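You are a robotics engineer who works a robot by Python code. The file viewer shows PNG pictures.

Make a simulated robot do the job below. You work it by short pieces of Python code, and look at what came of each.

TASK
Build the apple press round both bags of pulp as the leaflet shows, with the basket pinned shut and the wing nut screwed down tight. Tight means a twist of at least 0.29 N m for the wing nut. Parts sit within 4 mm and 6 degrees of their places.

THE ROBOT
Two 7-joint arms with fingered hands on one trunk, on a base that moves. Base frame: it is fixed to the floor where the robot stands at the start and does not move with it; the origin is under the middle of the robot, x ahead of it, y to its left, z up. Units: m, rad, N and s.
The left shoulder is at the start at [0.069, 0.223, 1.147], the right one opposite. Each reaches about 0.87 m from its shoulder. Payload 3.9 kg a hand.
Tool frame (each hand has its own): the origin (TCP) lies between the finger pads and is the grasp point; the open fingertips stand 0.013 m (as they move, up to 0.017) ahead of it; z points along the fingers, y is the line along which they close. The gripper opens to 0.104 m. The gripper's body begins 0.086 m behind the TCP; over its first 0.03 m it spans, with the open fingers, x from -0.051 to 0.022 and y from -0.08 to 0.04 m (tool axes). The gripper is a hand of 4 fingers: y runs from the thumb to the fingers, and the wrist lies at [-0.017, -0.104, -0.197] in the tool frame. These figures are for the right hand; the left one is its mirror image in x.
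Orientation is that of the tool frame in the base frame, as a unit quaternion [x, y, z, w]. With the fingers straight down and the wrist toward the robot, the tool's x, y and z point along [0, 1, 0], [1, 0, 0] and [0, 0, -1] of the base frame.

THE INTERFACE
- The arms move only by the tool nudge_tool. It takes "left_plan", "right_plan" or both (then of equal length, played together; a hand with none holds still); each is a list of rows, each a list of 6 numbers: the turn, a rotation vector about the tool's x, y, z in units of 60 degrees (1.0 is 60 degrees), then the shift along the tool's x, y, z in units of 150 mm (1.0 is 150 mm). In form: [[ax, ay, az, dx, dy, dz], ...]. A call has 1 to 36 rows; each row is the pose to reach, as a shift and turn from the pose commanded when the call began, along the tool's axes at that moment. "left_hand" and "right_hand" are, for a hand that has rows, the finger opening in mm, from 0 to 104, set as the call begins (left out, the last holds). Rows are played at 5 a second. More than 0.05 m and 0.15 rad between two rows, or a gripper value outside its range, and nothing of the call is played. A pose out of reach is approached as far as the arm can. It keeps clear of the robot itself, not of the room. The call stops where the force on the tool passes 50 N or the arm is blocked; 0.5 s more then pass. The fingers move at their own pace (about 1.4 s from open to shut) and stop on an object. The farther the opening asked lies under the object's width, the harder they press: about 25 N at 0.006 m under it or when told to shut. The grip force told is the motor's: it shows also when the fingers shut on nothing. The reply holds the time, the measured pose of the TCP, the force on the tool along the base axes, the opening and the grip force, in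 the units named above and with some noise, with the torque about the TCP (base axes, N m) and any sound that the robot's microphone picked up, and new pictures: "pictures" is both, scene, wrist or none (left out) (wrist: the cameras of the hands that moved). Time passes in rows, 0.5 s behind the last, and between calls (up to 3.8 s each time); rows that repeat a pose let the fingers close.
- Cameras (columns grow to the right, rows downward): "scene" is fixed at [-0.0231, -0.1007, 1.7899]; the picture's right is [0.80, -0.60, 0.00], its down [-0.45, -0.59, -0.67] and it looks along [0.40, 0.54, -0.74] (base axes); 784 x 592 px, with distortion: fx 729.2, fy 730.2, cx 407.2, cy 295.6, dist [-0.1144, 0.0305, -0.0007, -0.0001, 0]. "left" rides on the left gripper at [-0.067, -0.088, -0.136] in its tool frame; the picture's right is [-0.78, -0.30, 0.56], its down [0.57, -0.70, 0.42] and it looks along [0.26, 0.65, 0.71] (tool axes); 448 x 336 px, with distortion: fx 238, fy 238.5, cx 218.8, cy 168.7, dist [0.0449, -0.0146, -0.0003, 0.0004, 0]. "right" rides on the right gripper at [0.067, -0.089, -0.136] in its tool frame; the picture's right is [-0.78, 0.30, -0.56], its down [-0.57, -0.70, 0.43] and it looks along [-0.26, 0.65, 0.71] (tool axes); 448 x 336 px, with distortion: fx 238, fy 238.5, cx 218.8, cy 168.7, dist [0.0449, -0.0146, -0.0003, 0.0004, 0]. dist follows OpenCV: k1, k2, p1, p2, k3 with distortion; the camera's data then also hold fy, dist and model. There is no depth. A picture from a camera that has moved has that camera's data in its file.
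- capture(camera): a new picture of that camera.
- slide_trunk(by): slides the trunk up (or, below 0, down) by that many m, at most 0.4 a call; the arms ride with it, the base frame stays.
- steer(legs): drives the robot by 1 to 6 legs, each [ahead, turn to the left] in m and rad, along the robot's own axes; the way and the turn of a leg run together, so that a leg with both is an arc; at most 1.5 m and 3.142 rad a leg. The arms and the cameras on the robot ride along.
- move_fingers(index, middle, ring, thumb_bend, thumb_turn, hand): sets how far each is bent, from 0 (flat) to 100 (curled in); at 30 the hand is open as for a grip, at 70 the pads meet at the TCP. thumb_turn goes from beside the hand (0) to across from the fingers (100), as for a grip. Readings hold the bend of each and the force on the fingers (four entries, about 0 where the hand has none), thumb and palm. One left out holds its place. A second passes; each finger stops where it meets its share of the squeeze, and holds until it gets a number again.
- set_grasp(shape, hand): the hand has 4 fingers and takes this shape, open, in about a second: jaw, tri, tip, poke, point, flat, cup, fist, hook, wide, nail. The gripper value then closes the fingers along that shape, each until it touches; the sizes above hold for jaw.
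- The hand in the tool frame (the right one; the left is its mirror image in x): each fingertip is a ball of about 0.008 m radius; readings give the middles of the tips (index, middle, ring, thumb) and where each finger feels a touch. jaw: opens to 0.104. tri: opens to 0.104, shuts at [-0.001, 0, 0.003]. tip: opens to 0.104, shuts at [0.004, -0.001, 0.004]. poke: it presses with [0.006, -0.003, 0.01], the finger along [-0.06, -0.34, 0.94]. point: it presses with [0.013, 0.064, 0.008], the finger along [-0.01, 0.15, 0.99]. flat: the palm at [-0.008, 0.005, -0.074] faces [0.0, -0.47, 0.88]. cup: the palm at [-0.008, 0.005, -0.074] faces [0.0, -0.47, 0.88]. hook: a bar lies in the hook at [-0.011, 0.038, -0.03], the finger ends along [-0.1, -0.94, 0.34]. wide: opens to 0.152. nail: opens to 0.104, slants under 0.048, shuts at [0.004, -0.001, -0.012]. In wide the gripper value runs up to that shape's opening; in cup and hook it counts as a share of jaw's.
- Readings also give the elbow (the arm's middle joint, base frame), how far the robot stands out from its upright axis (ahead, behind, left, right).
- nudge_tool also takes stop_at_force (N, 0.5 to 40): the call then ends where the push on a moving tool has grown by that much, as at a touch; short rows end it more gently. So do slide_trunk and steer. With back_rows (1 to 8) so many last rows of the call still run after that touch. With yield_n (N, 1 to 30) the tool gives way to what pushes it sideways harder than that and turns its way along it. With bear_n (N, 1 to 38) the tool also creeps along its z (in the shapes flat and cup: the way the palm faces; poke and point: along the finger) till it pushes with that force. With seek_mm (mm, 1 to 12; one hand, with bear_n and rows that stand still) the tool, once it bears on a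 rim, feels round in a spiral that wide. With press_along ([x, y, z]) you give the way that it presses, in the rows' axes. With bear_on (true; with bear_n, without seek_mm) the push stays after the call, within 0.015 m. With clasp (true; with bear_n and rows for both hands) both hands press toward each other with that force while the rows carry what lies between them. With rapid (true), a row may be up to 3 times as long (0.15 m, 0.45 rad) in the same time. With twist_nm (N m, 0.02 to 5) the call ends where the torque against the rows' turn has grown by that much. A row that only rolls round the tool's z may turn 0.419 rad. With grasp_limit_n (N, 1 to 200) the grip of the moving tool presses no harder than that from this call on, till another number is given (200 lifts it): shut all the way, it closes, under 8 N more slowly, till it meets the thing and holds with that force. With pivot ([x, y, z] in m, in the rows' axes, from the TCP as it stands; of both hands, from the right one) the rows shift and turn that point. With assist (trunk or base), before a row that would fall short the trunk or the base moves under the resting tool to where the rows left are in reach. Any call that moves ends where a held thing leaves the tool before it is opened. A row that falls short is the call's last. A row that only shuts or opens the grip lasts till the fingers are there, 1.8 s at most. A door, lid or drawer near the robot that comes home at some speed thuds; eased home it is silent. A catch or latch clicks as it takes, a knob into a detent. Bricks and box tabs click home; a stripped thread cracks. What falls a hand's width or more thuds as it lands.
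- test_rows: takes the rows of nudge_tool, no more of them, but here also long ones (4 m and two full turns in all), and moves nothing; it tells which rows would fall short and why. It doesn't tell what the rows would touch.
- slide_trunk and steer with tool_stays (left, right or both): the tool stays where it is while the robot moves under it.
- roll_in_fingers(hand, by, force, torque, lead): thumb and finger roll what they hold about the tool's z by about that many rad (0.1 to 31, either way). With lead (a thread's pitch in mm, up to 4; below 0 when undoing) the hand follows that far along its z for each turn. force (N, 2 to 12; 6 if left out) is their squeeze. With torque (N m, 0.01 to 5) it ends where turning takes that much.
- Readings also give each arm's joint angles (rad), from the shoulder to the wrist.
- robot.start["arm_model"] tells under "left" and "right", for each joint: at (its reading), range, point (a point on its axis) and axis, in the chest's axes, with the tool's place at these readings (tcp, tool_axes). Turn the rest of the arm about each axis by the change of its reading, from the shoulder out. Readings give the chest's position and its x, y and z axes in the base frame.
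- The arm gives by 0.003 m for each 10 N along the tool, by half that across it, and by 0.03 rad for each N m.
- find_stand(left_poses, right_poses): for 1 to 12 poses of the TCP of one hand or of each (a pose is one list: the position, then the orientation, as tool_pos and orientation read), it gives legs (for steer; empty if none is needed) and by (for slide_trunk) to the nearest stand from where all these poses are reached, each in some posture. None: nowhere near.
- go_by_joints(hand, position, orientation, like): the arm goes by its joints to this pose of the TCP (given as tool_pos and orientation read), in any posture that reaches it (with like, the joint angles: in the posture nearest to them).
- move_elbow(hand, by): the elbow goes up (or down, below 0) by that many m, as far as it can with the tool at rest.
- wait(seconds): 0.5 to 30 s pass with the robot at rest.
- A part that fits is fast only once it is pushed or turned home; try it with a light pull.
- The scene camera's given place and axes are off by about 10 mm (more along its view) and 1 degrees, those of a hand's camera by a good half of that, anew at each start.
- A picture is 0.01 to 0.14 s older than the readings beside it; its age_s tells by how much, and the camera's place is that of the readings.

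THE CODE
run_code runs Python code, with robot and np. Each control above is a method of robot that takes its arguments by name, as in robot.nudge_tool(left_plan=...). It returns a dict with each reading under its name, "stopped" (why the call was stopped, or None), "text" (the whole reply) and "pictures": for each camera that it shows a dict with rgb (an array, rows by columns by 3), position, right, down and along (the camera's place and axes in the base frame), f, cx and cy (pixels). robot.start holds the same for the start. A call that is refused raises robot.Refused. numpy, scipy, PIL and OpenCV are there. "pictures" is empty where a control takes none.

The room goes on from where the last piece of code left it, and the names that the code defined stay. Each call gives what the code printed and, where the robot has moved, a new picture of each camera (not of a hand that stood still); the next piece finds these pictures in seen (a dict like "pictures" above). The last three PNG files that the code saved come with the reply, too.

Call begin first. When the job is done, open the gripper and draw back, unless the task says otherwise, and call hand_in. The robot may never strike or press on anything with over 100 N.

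Request:
begin()

```text
The code runs in /workdir/runs/start0.
time: 0.0
left_tool_pos: [0.3693, 0.4811, 1.1746]
left_orientation: [0.707, 0.707, 0.0, 0.001]
left_ft_force: [0.6, 0.1, 0.2]
left_ft_torque: [0.02, 0.02, 0.01]
left_width: 0.1038
left_grasp_force: 0.1
left_shape: jaw
left_bend: [30.0, 30.0, 30.0, 30.0, 98.0]
left_finger forces: [0.0, 0.0, 0.0, 0.1, 0.0, 0.0]
left_fingertips: [[-0.0123, 0.0589, 0.0031], [0.0112, 0.0598, 0.0037], [0.035, 0.0599, 0.0], [-0.0005, -0.0605, 0.001]]
left_joint angles: [-0.054, 1.229, 1.019, 2.155, 1.515, -1.951, 0.3]
left_elbow: [0.0759, 0.505, 1.076]
right_tool_pos: [0.5041, 0.0192, 1.207]
right_orientation: [0.707, 0.707, -0.001, 0.0]
right_ft_force: [0.0, 0.5, 0.5]
right_ft_torque: [0.01, 0.02, -0.02]
right_width: 0.1034
right_grasp_force: 0.0
right_shape: jaw
right_bend: [30.0, 30.0, 30.0, 30.0, 98.0]
right_finger forces: [0.0, 0.0, 0.0, 0.0, 0.1, 0.1]
right_fingertips: [[0.0118, 0.0592, 0.003], [-0.0114, 0.0605, 0.0039], [-0.0347, 0.0591, -0.0002], [-0.0001, -0.0596, 0.0005]]
right_joint angles: [1.569, 0.665, -0.749, 1.963, 1.182, -2.011, 1.398]
right_elbow: [0.3695, -0.2904, 1.2145]
trunk travel left (down, up): [-0.6, 0.34]
robot x, y, heading: [0.0031, 0.0017, 0.002]
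stands out: [0.582, 0.235, 0.57, 0.36]
chest position: [-0.0, -0.0011, 1.1463]
chest axes: [[1.0, 0.0, -0.0002], [0.0, 1.0, -0.0002], [0.0002, 0.0002, 1.0]]
at 0 s; pictures: scene, right, left
```

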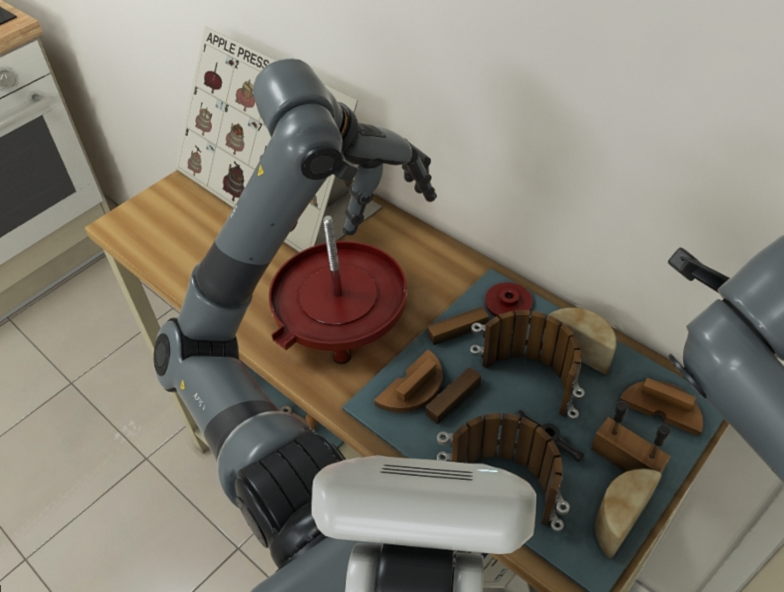

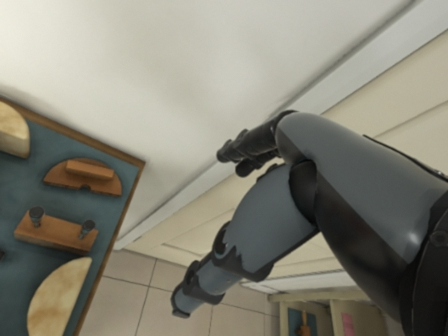

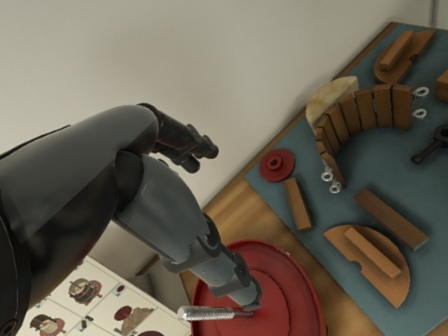

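```python
import numpy as np, cv2, time
from PIL import Image
print(robot.start.keys())
for k,v in robot.start['pictures'].items():
    print(k,{kk:(vv if kk!='rgb' else vv.shape) for kk,vv in v.items()})
print(robot.start['arm_model'])
im=robot.start['pictures']['scene']['rgb']
Image.fromarray(im).resize((1568,1184),Image.LANCZOS).save('s0.png')
```

```text
dict_keys(['stopped', 'text', 'time', 'left_tool_pos', 'left_orientation', 'left_ft_force', 'left_ft_torque', 'left_width', 'left_grasp_force', 'left_shape', 'left_bend', 'left_finger forces', 'left_fingertips', 'left_joint angles', 'left_elbow', 'right_tool_pos', 'right_orientation', 'right_ft_force', 'right_ft_torque', 'right_width', 'right_grasp_force', 'right_shape', 'right_bend', 'right_finger forces', 'right_fingertips', 'right_joint angles', 'right_elbow', 'trunk travel left (down, up)', 'robot x, y, heading', 'stands out', 'chest position', 'chest axes', 'pictures', 'arm_model'])
scene {'position': array([-0.0231, -0.1007,  1.7899]), 'right': array([ 0.799 , -0.6014,  0.    ]), 'down': array([-0.4451, -0.5913, -0.6725]), 'along': array([ 0.4044,  0.5373, -0.7401]), 'f': 729.2, 'cx': 407.2, 'cy': 295.6, 'fy': 730.2, 'dist': array([-1.144e-01,  3.050e-02, -7.000e-04, -1.000e-04,  0.000e+00]), 'model': 'radial', 'age_s': 0.044, 'rgb': (592, 784, 3)}
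right {'position': array([0.4153, 0.0856, 1.3448]), 'right': array([ 0.2951, -0.7756,  0.558 ]), 'down': array([-0.7015, -0.5723, -0.4246]), 'along': array([ 0.6487, -0.2662, -0.713 ]), 'f': 238.0, 'cx': 218.8, 'cy': 168.7, 'fy': 238.5, 'dist': array([ 0.0449, -0.0146, -0.0003,  0.0004,  0.    ]), 'model': 'radial', 'age_s': 0.039, 'rgb': (336, 448, 3)}
left {'position': array([0.2801, 0.4135, 1.3137]), 'right': array([-0.298 , -0.7757, -0.5563]), 'down': array([-0.7012,  0.5733, -0.4238]), 'along': array([ 0.6477,  0.2638, -0.7148]), 'f': 238.0, 'cx': 218.8, 'cy': 168.7, 'fy': 238.5, 'dist': array([ 0.0449, -0.0146, -0.0003,  0.0004,  0.    ]), 'model': 'radial', 'age_s': 0.015, 'rgb': (336, 448, 3)}
{'left': {'at': [-0.05393, 1.22871, 1.01857, 2.15513, 1.51495, -1.95093, 0.29967], 'range': [[-1.15192, 2.96706], [-0.40143, 2.56563], [-2.56563, 2.56563], [0.03491, 2.51327], [-2.86234, 2.86234], [-2.00713, 2.00713], [-3.00197, 3.00197]], 'point': [[0.0698, 0.1534, 0.0001], [0.0687, 0.2229, 0.0001], [0.0659, 0.3046, -0.0289], [0.0761, 0.504, -0.0735], [0.1374, 0.5023, 0.0214], [0.2644, 0.4975, 0.2248], [0.2975, 0.4975, 0.1809]], 'axis': [[0.0, -0.9553, -0.2957], [0.9986, 0.0159, -0.0513], [0.0322, -0.9418, 0.3345], [0.8276, -0.1626, -0.5373], [-0.4852, 0.2743, -0.8303], [-0.2358, -0.9554, -0.1778], [-0.6019, -0.0001, 0.7986]], 'slides': [False, False, False, False, False, False, False], 'tcp': [0.3689, 0.4808, 0.0283], 'tool_axes': [[0.0, 1.0, 0.0001], [1.0, 0.0, 0.0001], [0.0001, 0.0001, -1.0]]}, 'right': {'at': [1.5687, 0.66497, -0.7491, 1.96367, 1.18159, -2.0101, 1.39783], 'range': [[-1.15192, 2.96706], [-0.40143, 2.56563], [-2.56563, 2.56563], [0.03491, 2.51327], [-2.86234, 2.86234], [-2.00713, 2.00713], [-3.00197, 3.00197]], 'point': [[0.0698, -0.1537, 0.0001], [0.0904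, -0.2172, 0.0196], [0.1714, -0.2468, 0.0286], [0.3678, -0.2914, 0.0648], [0.3819, -0.1941, 0.1207], [0.3998, 0.002, 0.2575], [0.4329, 0.002, 0.2136]], 'axis': [[0.0, -0.9554, 0.2954], [-0.002, -0.2954, -0.9554], [0.9341, -0.3416, 0.1036], [-0.26, -0.4523, 0.8531], [-0.1317, 0.8919, 0.4326], [0.7863, -0.1717, 0.5934], [0.6023, -0.0006, -0.7983]], 'slides': [False, False, False, False, False, False, False], 'tcp': [0.5043, 0.0187, 0.061], 'tool_axes': [[0.0001, 1.0, -0.0007], [1.0, -0.0001, 0.0006], [0.0006, -0.0007, -1.0]]}}
at 0 s; pictures: s0.png
```

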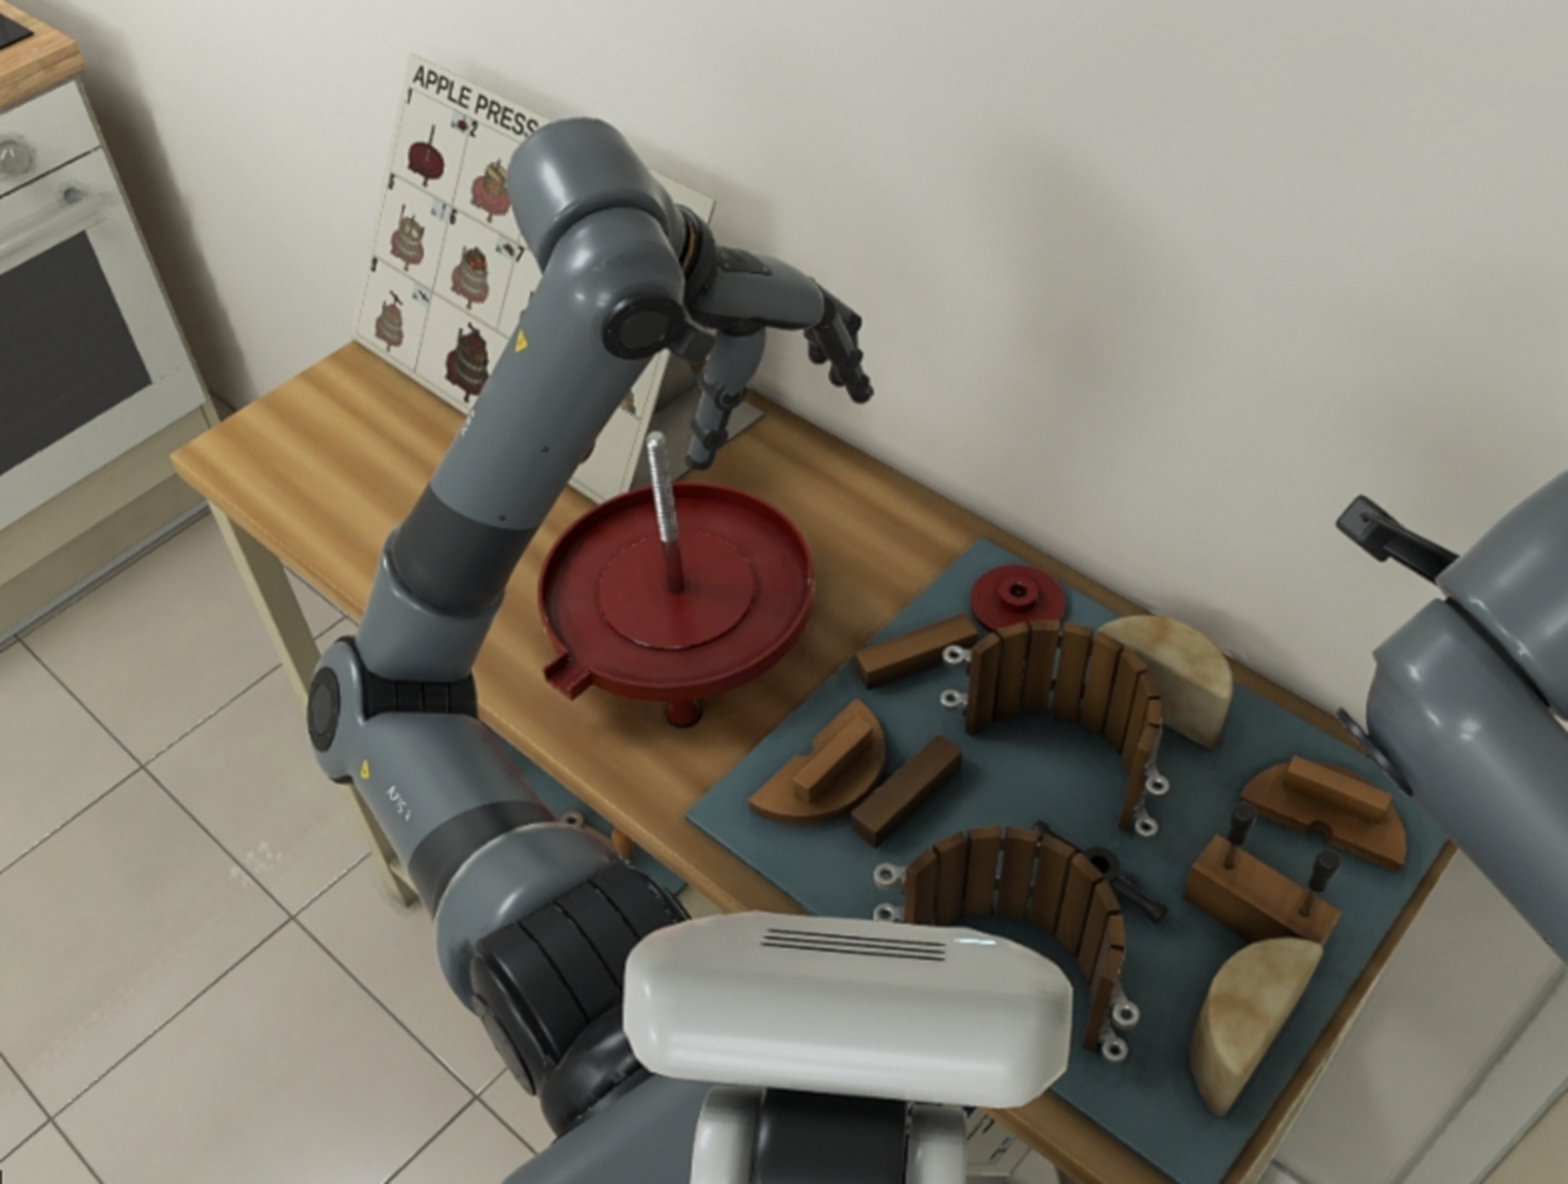

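```python
from scipy.spatial.transform import Rotation as Rot, Slerp
np.set_printoptions(precision=4,suppress=True,linewidth=150)
def camK(c): return np.array([[c['f'],0,c['cx']],[0,c.get('fy',c['f']),c['cy']],[0,0,1.]])
def camR(c): return np.array([c['right'],c['down'],c['along']]).T
def ray(c,u,v):
    p=cv2.undistortPointsIter(np.array([[[u,v]]],float),camK(c),np.array(c['dist'],float),None,None,(3,50,1e-9))[0,0]
    d=camR(c)@np.array([p[0],p[1],1.]); return np.array(c['position'],float),d/np.linalg.norm(d)
def proj(c,P):
    P=np.atleast_2d(P).astype(float); Q=(P-np.array(c['position']))@camR(c)
    uv,_=cv2.projectPoints(Q,np.zeros(3),np.zeros(3),camK(c),np.array(c['dist'],float)); return uv[:,0]
def onz(c,u,v,z):
    o,d=ray(c,u,v); return o+d*(z-o[2])/d[2]
def tri(obs):
    A=np.zeros((3,3));b=np.zeros(3);rs=[]
    for c,u,v in obs:
        o,d=ray(c,u,v);M=np.eye(3)-np.outer(d,d);A+=M;b+=M@o;rs.append((o,M))
    P=np.linalg.solve(A,b); return P,np.array([np.linalg.norm(M@(P-o)) for o,M in rs])
def crop(c,name,box=None,s=3,grid=False):
    im=c['rgb'] if isinstance(c,dict) else c
    if box is None: box=(0,0,im.shape[1],im.shape[0])
    x0,y0,x1,y1=box
    out=cv2.resize(np.ascontiguousarray(im[y0:y1,x0:x1]),None,fx=s,fy=s,interpolation=cv2.INTER_CUBIC)
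    Image.fromarray(out).save(name); return out
S0=robot.start['pictures']
print('spindle tip',tri([(S0['scene'],327.5,218),(S0['left'],180,313)]))
print('flange',tri([(S0['scene'],509,295),(S0['left'],275,163)]))
print('mat corner',tri([(S0['scene'],491,269.5),(S0['left'],243,177)]))
print('table corner',tri([(S0['right'],146,162),(S0['left'],420,22)]))
print('pin',tri([(S0['scene'],621,405),(S0['right'],37,213)]))
crop(S0['left'],'l.png');crop(S0['right'],'r.png')
```

```text
spindle tip (array([0.3443, 0.5762, 1.1142]), array([0.003, 0.003]))
flange (array([0.5945, 0.4485, 0.8886]), array([0.0098, 0.0098]))
mat corner (array([0.6373, 0.5354, 0.8533]), array([0.0079, 0.0079]))
table corner (array([0.6974, 0.0728, 0.8801]), array([0.0227, 0.0227]))
pin (array([0.4924, 0.1402, 1.0339]), array([0.0005, 0.0005]))
at 0 s; pictures: l.png, r.png
```

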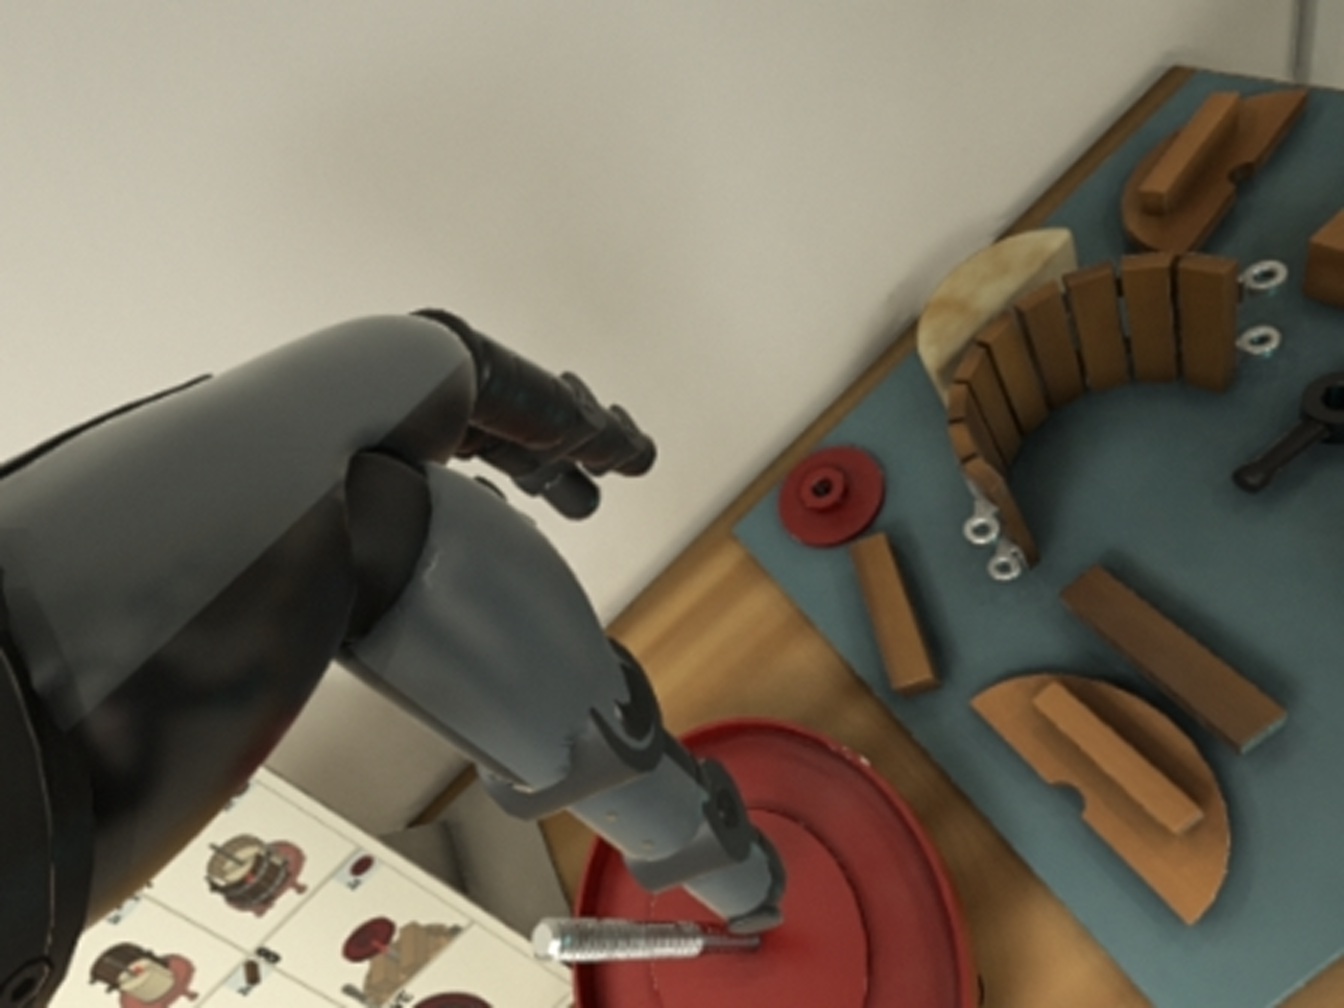

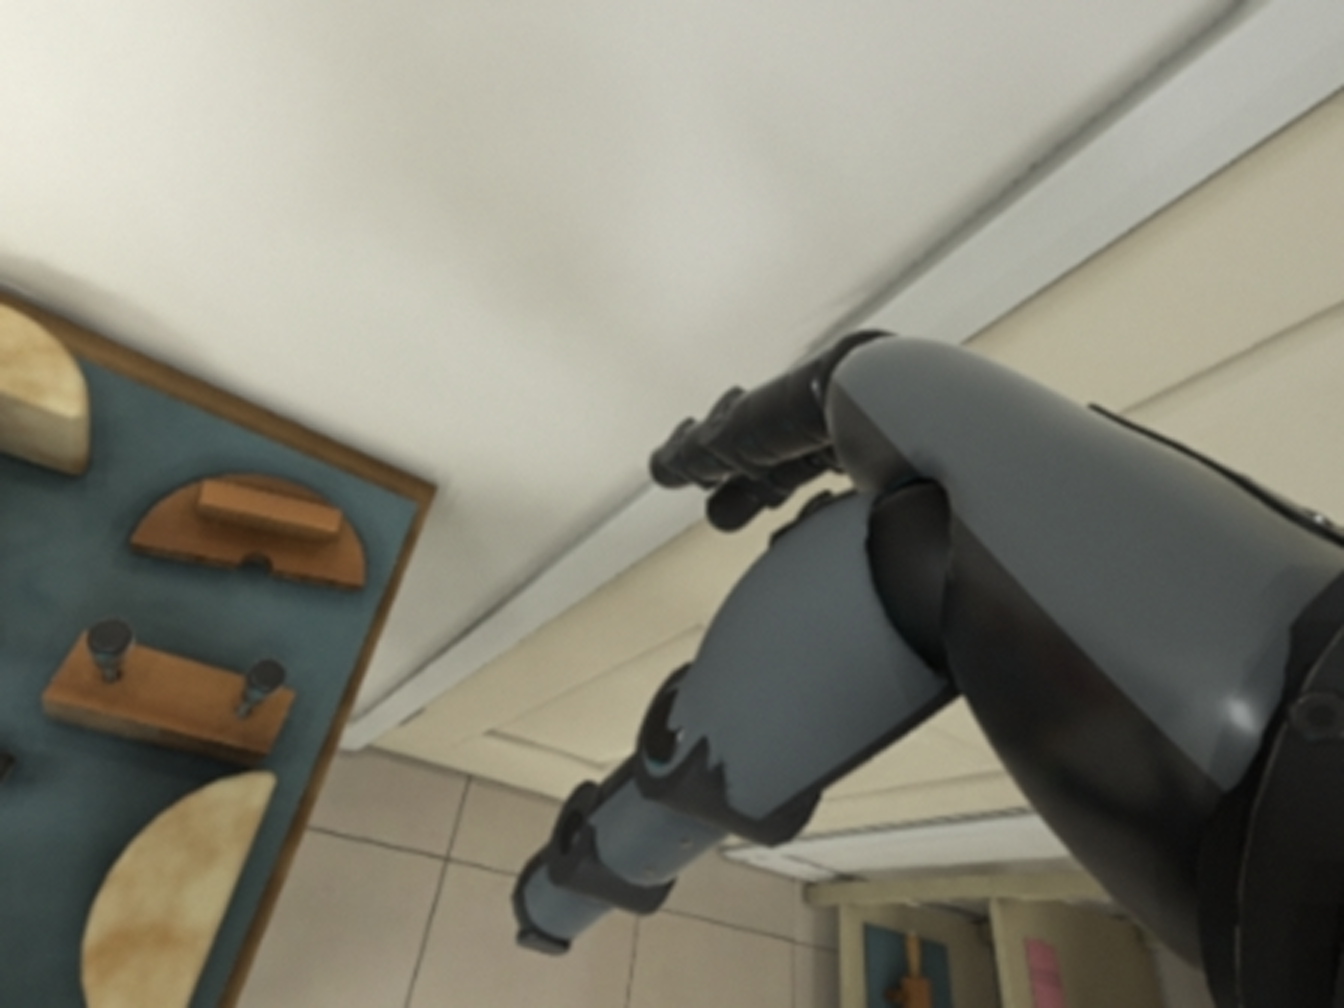

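```python
c=S0['scene']
for n,(u,v) in dict(tFL=(86,229),tBL=(177,170),tBR=(730,423),tFR=(600,600),leafBL=(178,170),leafBR=(305,252),matFL=(343,409),matBL=(491,270),flange=(509,298),plate1=(412,385),blk1=(458,325),blk2=(453,395),bask1a=(486,366),bask1b=(563,414),bask2b=(546,522),plate2=(662,408),bag1=(605,372),bag2a=(610,556),nut=(550,435)).items():
    print(n,onz(c,u,v,0.85))
print(onz(c,338,294,0.92))
c=S0['right']
for n,(u,v) in dict(tBR=(146,162),tR=(77,335),tB=(0,95)).items(): print(n,onz(c,u,v,0.85))
c=S0['left']
for n,(u,v) in dict(tBR=(392,22),matBL=(244,177),tB=(205,207)).items(): print(n,onz(c,u,v,0.85))
```

```text
tFL [0.0959 1.0972 0.85  ]
tBL [0.3182 1.1565 0.85  ]
tBR [0.7279 0.0718 0.85  ]
tFR [0.3705 0.0089 0.85  ]
leafBL [0.3199 1.1552 0.85  ]
leafBR [0.405  0.7819 0.85  ]
matFL [0.271  0.4535 0.85  ]
matBL [0.6485 0.5406 0.85  ]
flange [0.6286 0.4706 0.85  ]
plate1 [0.3826 0.4258 0.85  ]
blk1 [0.5186 0.477  0.85  ]
blk2 [0.422  0.3723 0.85  ]
bask1a [0.4998 0.3838 0.85  ]
bask1b [0.5339 0.2431 0.85  ]
bask2b [0.3903 0.131  0.85  ]
plate2 [0.6647 0.156  0.85  ]
bag1 [0.6446 0.2585 0.85  ]
bag2a [0.4244 0.0422 0.85  ]
nut [0.4919 0.2284 0.85  ]
[0.3649 0.6009 0.92  ]
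tBR [0.7438 0.0777 0.85  ]
tR [0.4154 0.0092 0.85  ]
tB [0.6869 0.3591 0.85  ]
tBR [0.7445 0.0732 0.85  ]
matBL [0.6282 0.5321 0.85  ]
tB [0.6214 0.6611 0.85  ]
at 0 s; pictures: none, as the robot has not moved
```

```python
ST={'r':robot.start}
def upd(r):
    ST['r']=r; return r
def pose(h,r=None):
    r=r or ST['r']; return np.array(r[h+'_tool_pos'],float),Rot.from_quat(r[h+'_orientation'])
def rows_to(p0,R0,wps,step=0.03,astep=0.12,hold=0):
    rows=[];pp,RR=p0,R0
    for p1,R1 in wps:
        p1=np.array(p1,float)
        if R1 is None: R1=RR
        dr=(RR.inv()*R1).as_rotvec()
        n=max(1,int(np.ceil(max(np.linalg.norm(p1-pp)/step,np.linalg.norm(dr)/astep))))
        for i in range(1,n+1):
            t=i/n;p=pp+(p1-pp)*t;R=RR*Rot.from_rotvec(dr*t)
            rows.append(list((R0.inv()*R).as_rotvec()/(np.pi/3))+list(R0.inv().apply(p-p0)/0.15))
        pp,RR=p1,R1
    rows+= [rows[-1]]*hold
    return [[float(x) for x in r] for r in rows]
def brief(r,h):
    p,R=pose(h,r)
    print(h,'t',r['time'],'pos',p,'q',R.as_quat().round(3),'F',r[h+'_ft_force'],'T',r[h+'_ft_torque'],'w',r[h+'_width'],'g',r[h+'_grasp_force'],'STOP:' if r['stopped'] else '',r['stopped'] or '')
    extra=[l for l in r['text'].split('\n') if not any(l.startswith(k) for k in ('time','left_','right_','trunk travel','robot x','stands out','chest '))]
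    if extra: print('   ',extra)
def test(h,wps,**k):
    p0,R0=pose(h);rows=rows_to(p0,R0,wps,step=0.15,astep=0.4)
    r=robot.test_rows(**{h+'_plan':rows}); print(r['text']); return r
def mv(h,wps,step=0.03,astep=0.12,hold=0,w=None,quiet=False,**k):
    p0,R0=pose(h);rows=rows_to(p0,R0,wps,step,astep,hold)
    assert len(rows)<=36,len(rows)
    kw={h+'_plan':rows,**k}
    if w is not None: kw[h+'_hand']=w
    r=upd(robot.nudge_tool(**kw))
    if not quiet or r['stopped']: brief(r,h)
    return r
def Rdown(yaw_deg):
    # fingers down; tool y points along yaw (0 = base x)
    a=np.radians(yaw_deg);y=np.array([np.cos(a),np.sin(a),0]);z=np.array([0,0,-1.]);return Rot.from_matrix(np.array([np.cross(y,z),y,z]).T)
CAM={}
for h in('left','right'):
    p,R=pose(h,robot.start);c=S0[h]
    CAM[h]=(R.inv().apply(c['position']-p),R.inv().as_matrix()@camR(c));print(CAM[h])
def campose(h,cpos,along,down):
    along=np.array(along,float);along/=np.linalg.norm(along);down=np.array(down,float);down-=along*(down@along);down/=np.linalg.norm(down)
    Rc=np.array([np.cross(down,along),down,along]).T
    R=Rot.from_matrix(Rc@CAM[h][1].T); return np.array(cpos)-R.apply(CAM[h][0]),R
for dn in ([0,0,-1],[0,-1,-1],[0,1,-1]):
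    p,R=campose('left',[0.1,0.9,1.15],[0.9,0.35,-0.3],dn)
    print(p,R.as_matrix().T.round(2).tolist(),'wrist',p+R.apply([0.017,-0.104,-0.197]))
    test('left',[(p,R)])
```

```text
(array([-0.0678, -0.089 , -0.1391]), array([[-0.7749,  0.5739,  0.2648],
       [-0.2988, -0.7018,  0.6467],
       [ 0.557 ,  0.422 ,  0.7153]]))
(array([ 0.0662, -0.089 , -0.1378]), array([[-0.7764, -0.5717, -0.2652],
       [ 0.2943, -0.7009,  0.6497],
       [-0.5573,  0.4264,  0.7125]]))
[0.2455 0.9583 1.0645] [[-0.2, 0.75, -0.63], [0.66, 0.58, 0.48], [0.72, -0.32, -0.62]] wrist [0.031  0.9735 1.1253]
left hand would fall short: row 3, 4 (row 3: the arm is stretched; short by 0.003 m and 0.0 rad; no clear posture reaches the last pose from here; with assist the robot looks for a place from which the rows are in reach)
left fingertips at the last pose, as now bent (base frame): [[0.289, 0.982, 1.1], [0.285, 1.0, 1.085], [0.278, 1.019, 1.073], [0.206, 0.923, 1.037]]
[0.2561 0.9372 1.0718] [[-0.1, 0.18, -0.98], [0.42, 0.9, 0.12], [0.9, -0.4, -0.16]] wrist [0.0331 0.9248 1.0747]
left hand would fall short: row 5 (row 5: the arm is stretched; short by 0.093 m and 0.332 rad; no clear posture reaches the last pose from here; with assist the robot looks for a place from which the rows are in reach)
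left fingertips at the last pose, as now bent (base frame): [[0.284, 0.987, 1.092], [0.283, 0.992, 1.069], [0.277, 0.998, 1.047], [0.232, 0.883, 1.066]]
[0.2398 0.9834 1.0766] [[-0.06, 0.99, 0.1], [0.88, 0.0, 0.47], [0.47, 0.11, -0.88]] wrist [0.055  0.9776 1.2022]
left hand would fall short: row 4 (row 4: the arm is stretched; short by 0.131 m and 0.122 rad; no clear posture reaches the last pose from here; with assist the robot looks for a place from which the rows are in reach)
left fingertips at the last pose, as now bent (base frame): [[0.294, 0.972, 1.102], [0.294, 0.995, 1.104], [0.29, 1.018, 1.11], [0.187, 0.984, 1.049]]
at 0 s; pictures: scene
```

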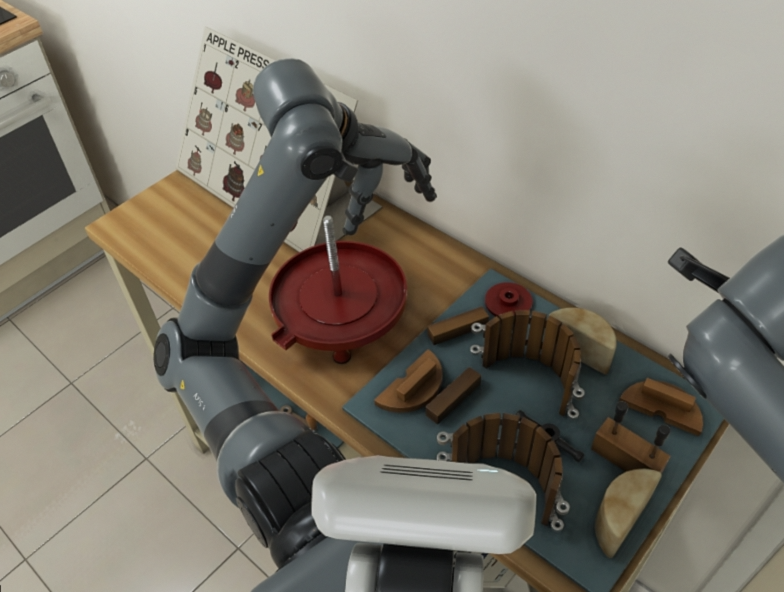

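```python
AM=robot.start['arm_model']
from scipy.optimize import least_squares
def _rod(a,t):
    K=np.array([[0,-a[2],a[1]],[a[2],0,-a[0]],[-a[1],a[0],0]]);return np.eye(3)+np.sin(t)*K+(1-np.cos(t))*K@K
AMn={h:dict(at=np.array(m['at']),pt=np.array(m['point']),ax=np.array(m['axis'])/np.linalg.norm(m['axis'],axis=1)[:,None],rg=np.array(m['range']),tcp=np.array(m['tcp']),Rt=Rot.from_matrix(np.array(m['tool_axes']).T).as_matrix()) for h,m in AM.items()}
def chest(r=None):
    r=r or ST['r']; return np.array(r['chest position'],float),Rot.from_matrix(np.array(r['chest axes'],float).T).as_matrix()
def fk(h,q,ch=None,full=False):
    m=AMn[h];cp,cR=ch if ch is not None else chest()
    R=cR.copy();t=cp.copy();pts=[];axs=[]
    for i in range(7):
        pts.append(R@m['pt'][i]+t);axs.append(R@m['ax'][i])
        Ri=_rod(m['ax'][i],q[i]-m['at'][i]);ti=m['pt'][i]-Ri@m['pt'][i]
        t=R@ti+t;R=R@Ri
    p=R@m['tcp']+t
    return (p,R@m['Rt'],np.array(pts),np.array(axs)) if full else (p,R@m['Rt'])
def ik(h,p,R,q0,ch=None,it=60,marg=0.03):
    m=AMn[h];q=np.array(q0,float);Rm=R.as_matrix();lo=m['rg'][:,0]+marg;hi=m['rg'][:,1]-marg
    q=np.clip(q,lo,hi)
    for k in range(it):
        pp,RR,pts,axs=fk(h,q,ch,True)
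        e=np.r_[p-pp,0.3*Rot.from_matrix(Rm@RR.T).as_rotvec()]
        if np.linalg.norm(e)<2e-4: break
        J=np.vstack([np.cross(axs,pp-pts).T,0.3*axs.T])
        free=np.ones(7,bool)
        for _ in range(3):
            Jf=J*free;dq=Jf.T@np.linalg.solve(Jf@Jf.T+1e-4*np.eye(6),e)
            bad=((q<=lo+1e-6)&(dq<0))|((q>=hi-1e-6)&(dq>0))
            if not bad.any():break
            free&=~bad
        s=np.abs(dq).max(); q=np.clip(q+dq*min(1,0.4/max(s,1e-9)),lo,hi)
    return q,np.linalg.norm(e)
def margin(h,q): 
    rg=AMn[h]['rg'];return np.minimum(q-rg[:,0],rg[:,1]-q)
def iks(h,p,R,ch=None,n=20,seed=0):
    rng=np.random.default_rng(seed);rg=AMn[h]['rg'];out=[]
    for i in range(n):
        q0=ST['r'][h+'_joint angles'] if i==0 else rng.uniform(rg[:,0],rg[:,1])
        q,e=ik(h,np.array(p,float),R,q0,ch)
        if e<1e-3: out.append((margin(h,q).min(),q,fk(h,q,ch,True)[2][3]))
    out.sort(key=lambda x:-x[0]);return out
print(fk('left',robot.start['left_joint angles'],full=True))
for cp in ([0.05,0.8,1.2],[0.1,0.75,1.25]):
  for dn in ([0,0,-1],[0,1,-1]):
    tgt=np.array([0.39,0.95,1.0]);al=tgt-cp;al=Rot.from_rotvec([0,0,0.35]).apply(al)
    p,R=campose('left',cp,al,dn)
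    print(p,R.as_matrix().T.round(2).tolist());test('left',[(p,R)])
    for s in iks('left',p,R)[:3]:print(s)
```

```text
(array([0.3689, 0.4798, 1.1746]), array([[-0.0005,  1.    ,  0.0001],
       [ 1.    ,  0.0005, -0.0001],
       [-0.0001,  0.0001, -1.    ]]), array([[0.0698, 0.1523, 1.1464],
       [0.0687, 0.2218, 1.1463],
       [0.0659, 0.3035, 1.1173],
       [0.0761, 0.5029, 1.0728],
       [0.1374, 0.5012, 1.1677],
       [0.2643, 0.4965, 1.3711],
       [0.2974, 0.4965, 1.3272]]), array([[-0.0001, -0.9553, -0.2955],
       [ 0.9985,  0.0159, -0.0516],
       [ 0.0323, -0.9419,  0.3344],
       [ 0.8277, -0.1624, -0.5372],
       [-0.4852,  0.2742, -0.8303],
       [-0.2356, -0.9554, -0.1778],
       [-0.6019, -0.0002,  0.7986]]))
[0.148  0.8964 1.0861] [[-0.56, 0.53, -0.63], [0.44, 0.84, 0.31], [0.7, -0.1, -0.71]]
every row is in reach
left fingertips at the last pose, as now bent (base frame): [[0.183, 0.939, 1.112], [0.171, 0.952, 1.097], [0.154, 0.966, 1.084], [0.122, 0.846, 1.068]]
(np.float64(0.5462455945885689), array([-0.2509,  1.2616,  1.7702,  0.7916,  1.1075, -1.4609, -0.2185]), array([0.0238, 0.5042, 1.0924]))
(np.float64(0.27581811406044393), array([-0.4242,  1.3243,  1.927 ,  0.3107, -1.9416,  1.3632,  2.5294]), array([-0.0002,  0.5039,  1.1194]))
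(np.float64(0.27557485214237876), array([-0.6408,  1.3142,  1.3834,  0.3105, -1.2126,  1.254 ,  2.5294]), array([-0.0145,  0.5012,  1.1263]))
[0.1342 0.921  1.0994] [[-0.38, 0.92, 0.11], [0.9, 0.34, 0.28], [0.22, 0.2, -0.95]]
left hand would fall short: row 4 (row 4: the arm is stretched; short by 0.01 m and 0.0 rad; the last pose is in reach with the trunk moved by 0.05 m; with assist the robot looks for a place from which the rows are in reach)
left fingertips at the last pose, as now bent (base frame): [[0.192, 0.931, 1.113], [0.184, 0.952, 1.115], [0.174, 0.974, 1.122], [0.08, 0.901, 1.083]]
[0.1695 0.8508 1.12  ] [[-0.7, 0.35, -0.62], [0.3, 0.93, 0.2], [0.65, -0.05, -0.76]]
every row is in reach
left fingertips at the last pose, as now bent (base frame): [[0.197, 0.901, 1.138], [0.182, 0.91, 1.124], [0.162, 0.919, 1.112], [0.152, 0.795, 1.109]]
(np.float64(0.45028397470736903), array([-0.1651,  1.0466,  1.618 ,  1.3673,  0.904 , -1.5568,  0.259 ]), array([0.0335, 0.4861, 1.0304]))
(np.float64(0.35107742010031706), array([1.3564, 1.368 , 2.0261, 1.3004, 2.433 , 1.6561, 2.2274]), array([0.2003, 0.4825, 1.2047]))
(np.float64(0.2351389141491742), array([ 2.7319,  1.5049,  1.4871,  0.9412, -1.5755, -1.1615, -0.7895]), array([0.1059, 0.4574, 1.3342]))
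[0.1517 0.8766 1.1352] [[-0.48, 0.87, 0.15], [0.88, 0.46, 0.13], [0.04, 0.19, -0.98]]
every row is in reach
left fingertips at the last pose, as now bent (base frame): [[0.209, 0.894, 1.14], [0.199, 0.914, 1.142], [0.188, 0.934, 1.15], [0.099, 0.849, 1.128]]
(np.float64(0.5138090798638683), array([ 2.3842,  1.576 ,  1.6287,  0.5487, -1.7662, -1.2923, -1.3518]), array([0.1234, 0.4723, 1.302 ]))
(np.float64(0.4068402924672392), array([-0.3799,  1.3767,  1.498 ,  0.9969,  1.0056, -1.6003, -0.6501]), array([0.0231, 0.5087, 1.1279]))
(np.float64(0.3459843786128858), array([1.2447, 1.4798, 1.8622, 0.953 , 2.2998, 1.6611, 1.532 ]), array([0.1659, 0.4938, 1.2085]))
at 0 s; pictures: scene
```

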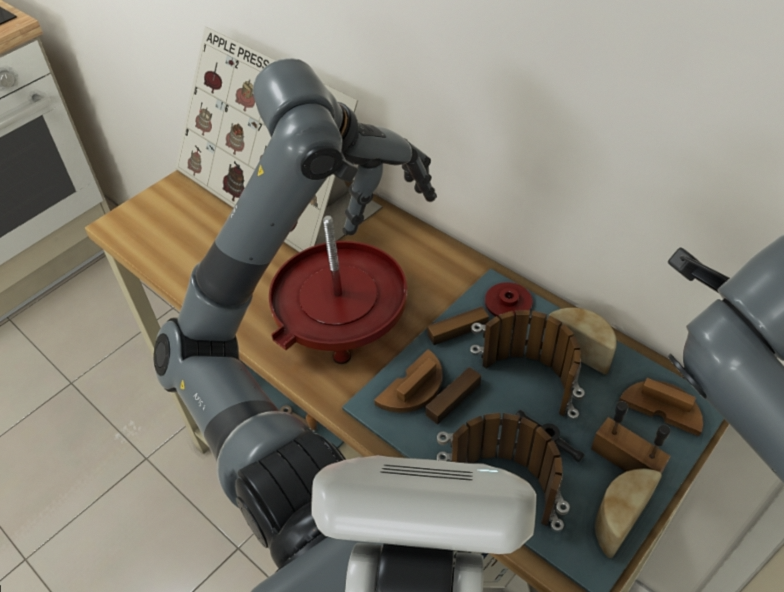

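```python
cp=np.array([0.05,0.8,1.2]);tgt=np.array([0.39,0.95,1.0]);al=Rot.from_rotvec([0,0,0.35]).apply(tgt-cp)
p,R=campose('left',cp,al,[0,0,-1])
p0,R0=pose('left')
Rm=R0*Rot.from_rotvec((R0.inv()*R).as_rotvec()*0.5)
wps=[([0.33,0.52,1.23],R0),([0.2,0.7,1.2],Rm),(p,R)]
test('left',wps)
r=mv('left',wps,pictures='both')
crop(r['pictures']['left'],'l.png');crop(r['pictures']['scene'],'s.png',(160,15,380,265),5)
```

```text
every row is in reach
left fingertips at the last pose, as now bent (base frame): [[0.183, 0.939, 1.112], [0.171, 0.952, 1.097], [0.154, 0.966, 1.084], [0.122, 0.846, 1.068]]
left t 4.5 pos [0.1493 0.8959 1.0912] q [0.275 0.884 0.059 0.373] F [0.4, -0.5, 0.3] T [0.0, 0.02, -0.03] w 0.1038 g 0.0  
    ["left joints allow a turn about the tool's z of: [0.175, -1.571]"]
at 4 s; pictures: scene, left, l.png, s.png
```

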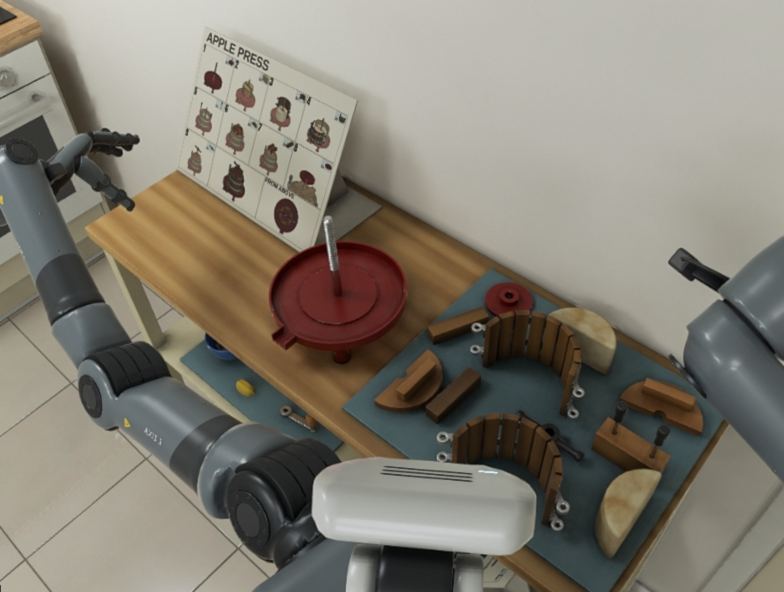

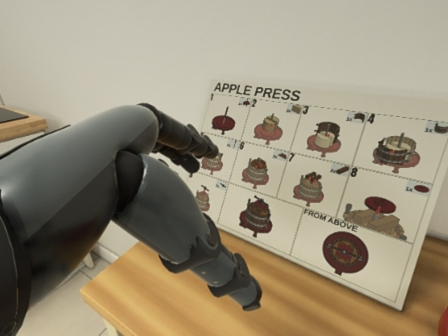

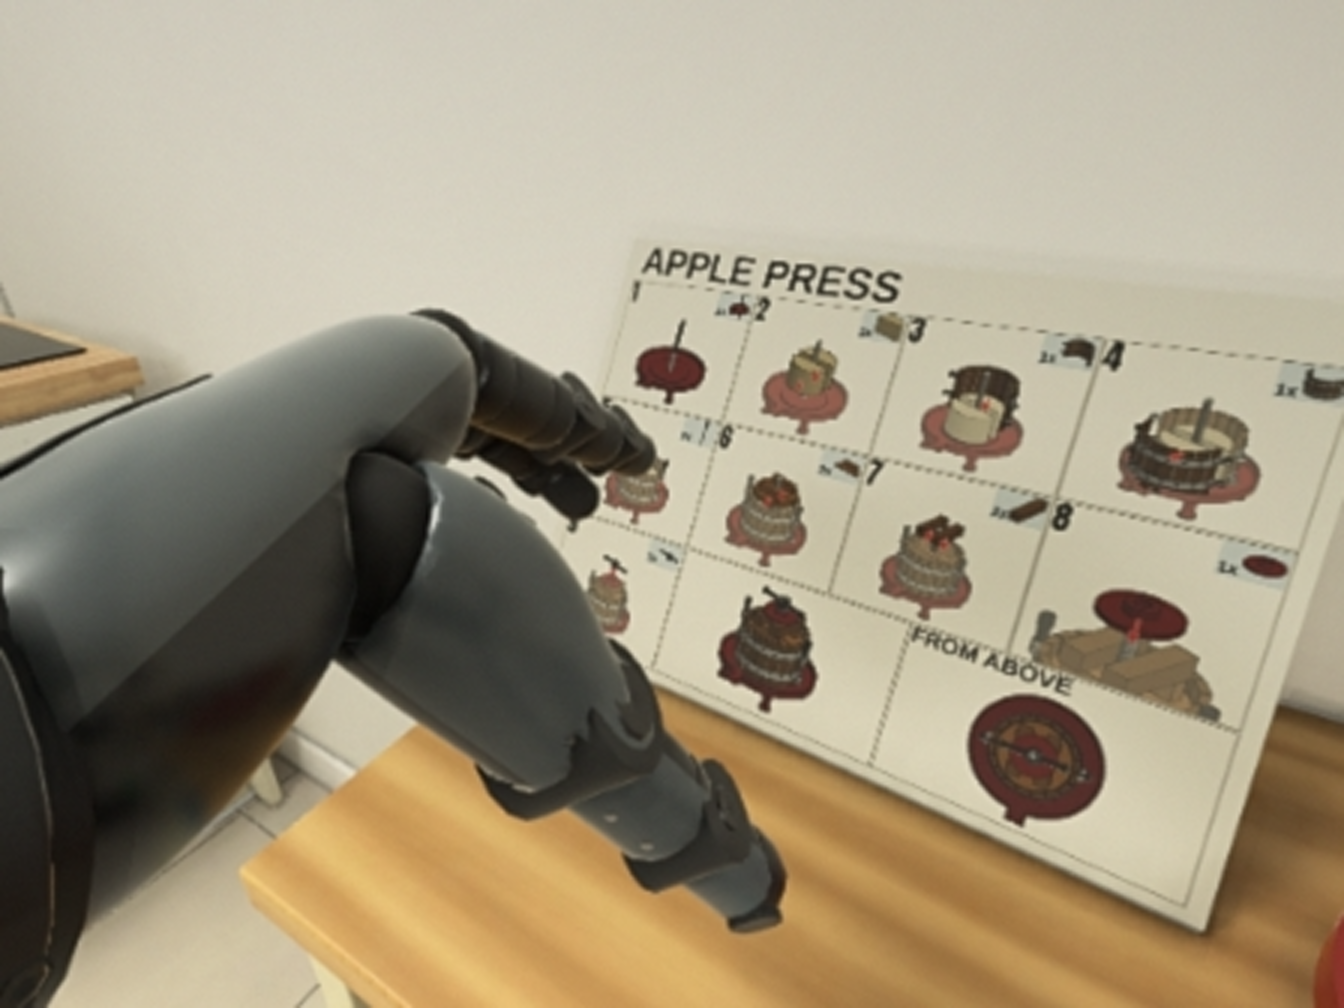

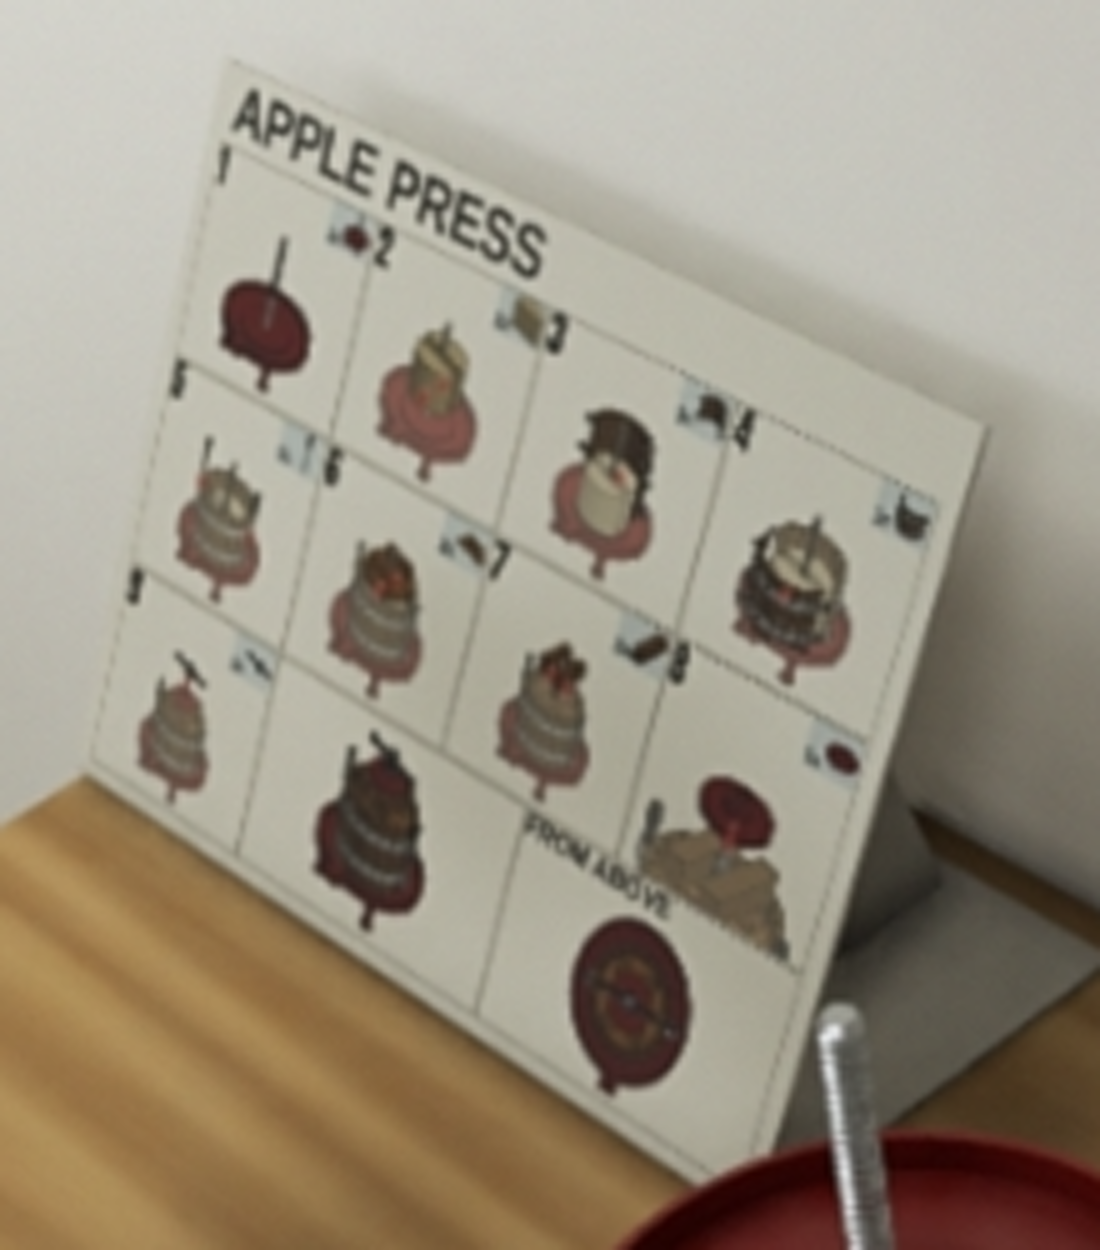

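```python
A=r['pictures'];L1=A['left'];SC1=A['scene']
def t2(s,l): return tri([(A['scene'],160+s[0]/5-0.4,15+s[1]/5-0.4),(A['left'],l[0]/3-1/3,l[1]/3-1/3)])
P={}
for n,s,l in [('1',(225,163),(636,291)),('4',(745,428),(1114,355)),('8',(680,665),(1062,516)),('6',(333,465),(726,436)),('top',(630,1003),(1035,755)),('b1',(238,855),(654,667)),('b2',(477,1013),(870,765)),('r',(797,970),(1238,730))]:
    P[n],e=t2(s,l);print(n,P[n],e)
X=np.array(list(P.values()));mu=X.mean(0);n=np.linalg.svd(X-mu)[2][2];n*=-np.sign(n[0]);print(mu,n)
LF=(mu,n)
def onplane(c,u,v,pl):
    o,d=ray(c,u,v);return o+d*((pl[0]-o)@pl[1])/(d@pl[1])
for nm,s in dict(TL=(232,58),TR=(990,425),BL=(85,772)).items(): print(nm,onplane(A['scene'],160+s[0]/5,15+s[1]/5,LF))
print('BR',onplane(A['left'],1205/3,932/3,LF))
print(ST['r']['text'])
```

```text
1 [0.4423 1.1904 1.0825] [0.0079 0.0079]
4 [0.5038 0.8881 1.0843] [0.0025 0.0025]
8 [0.4637 0.8813 1.0036] [0.0019 0.0019]
6 [0.4266 1.0891 1.    ] [0.0056 0.0056]
top [0.4088 0.8503 0.8885] [0.0011 0.0011]
b1 [0.3554 1.0959 0.8316] [0.0025 0.0025]
b2 [0.3788 0.9281 0.8442] [0.0016 0.0016]
r [0.4422 0.7789 0.9356] [0.0018 0.0018]
[0.4277 0.9628 0.9588] [-0.8999 -0.1417  0.4124]
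TL [0.4608 1.1961 1.1113]
TR [0.5347 0.7745 1.1275]
BL [0.3289 1.1947 0.8229]
BR [0.4048 0.7565 0.8379]
time: 4.5
left_tool_pos: [0.1493, 0.8959, 1.0912]
left_orientation: [0.275, 0.884, 0.059, 0.373]
left_ft_force: [0.4, -0.5, 0.3]
left_ft_torque: [0.0, 0.02, -0.03]
left_width: 0.1038
left_grasp_force: 0.0
left_shape: jaw
left_bend: [30.0, 30.0, 30.0, 30.0, 98.0]
left_finger forces: [0.0, 0.0, 0.1, 0.0, 0.0, 0.0]
left_fingertips: [[-0.0123, 0.0589, 0.0031], [0.0112, 0.0598, 0.0037], [0.035, 0.0599, 0.0], [-0.0005, -0.0605, 0.001]]
left_joint angles: [-0.522, 1.216, 1.616, 0.848, 1.464, -1.321, -0.145]
left_elbow: [-0.0172, 0.4962, 1.099]
right_tool_pos: [0.5039, 0.0188, 1.2071]
right_orientation: [0.707, 0.707, -0.001, 0.0]
right_ft_force: [-1.2, 0.8, 0.2]
right_ft_torque: [0.02, 0.01, 0.0]
right_width: 0.1034
right_grasp_force: 0.1
right_shape: jaw
right_bend: [30.0, 30.0, 30.0, 30.0, 98.0]
right_finger forces: [0.0, 0.0, 0.0, 0.0, 0.0, 0.0]
right_fingertips: [[0.0118, 0.0592, 0.003], [-0.0114, 0.0605, 0.0039], [-0.0346, 0.0596, 0.0002], [-0.0001, -0.0596, 0.0005]]
right_joint angles: [1.571, 0.665, -0.749, 1.962, 1.183, -2.011, 1.396]
right_elbow: [0.3695, -0.2904, 1.2145]
left joints allow a turn about the tool's z of: [0.175, -1.571]
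trunk travel left (down, up): [-0.6, 0.34]
robot x, y, heading: [0.0031, 0.0017, 0.002]
stands out: [0.582, 0.235, 0.98, 0.36]
chest position: [-0.0012, 0.0005, 1.1459]
chest axes: [[1.0, 0.0, 0.0], [0.0, 1.0, 0.0002], [0.0, -0.0002, 1.0]]
at 4 s; pictures: none, as the robot has not moved
```

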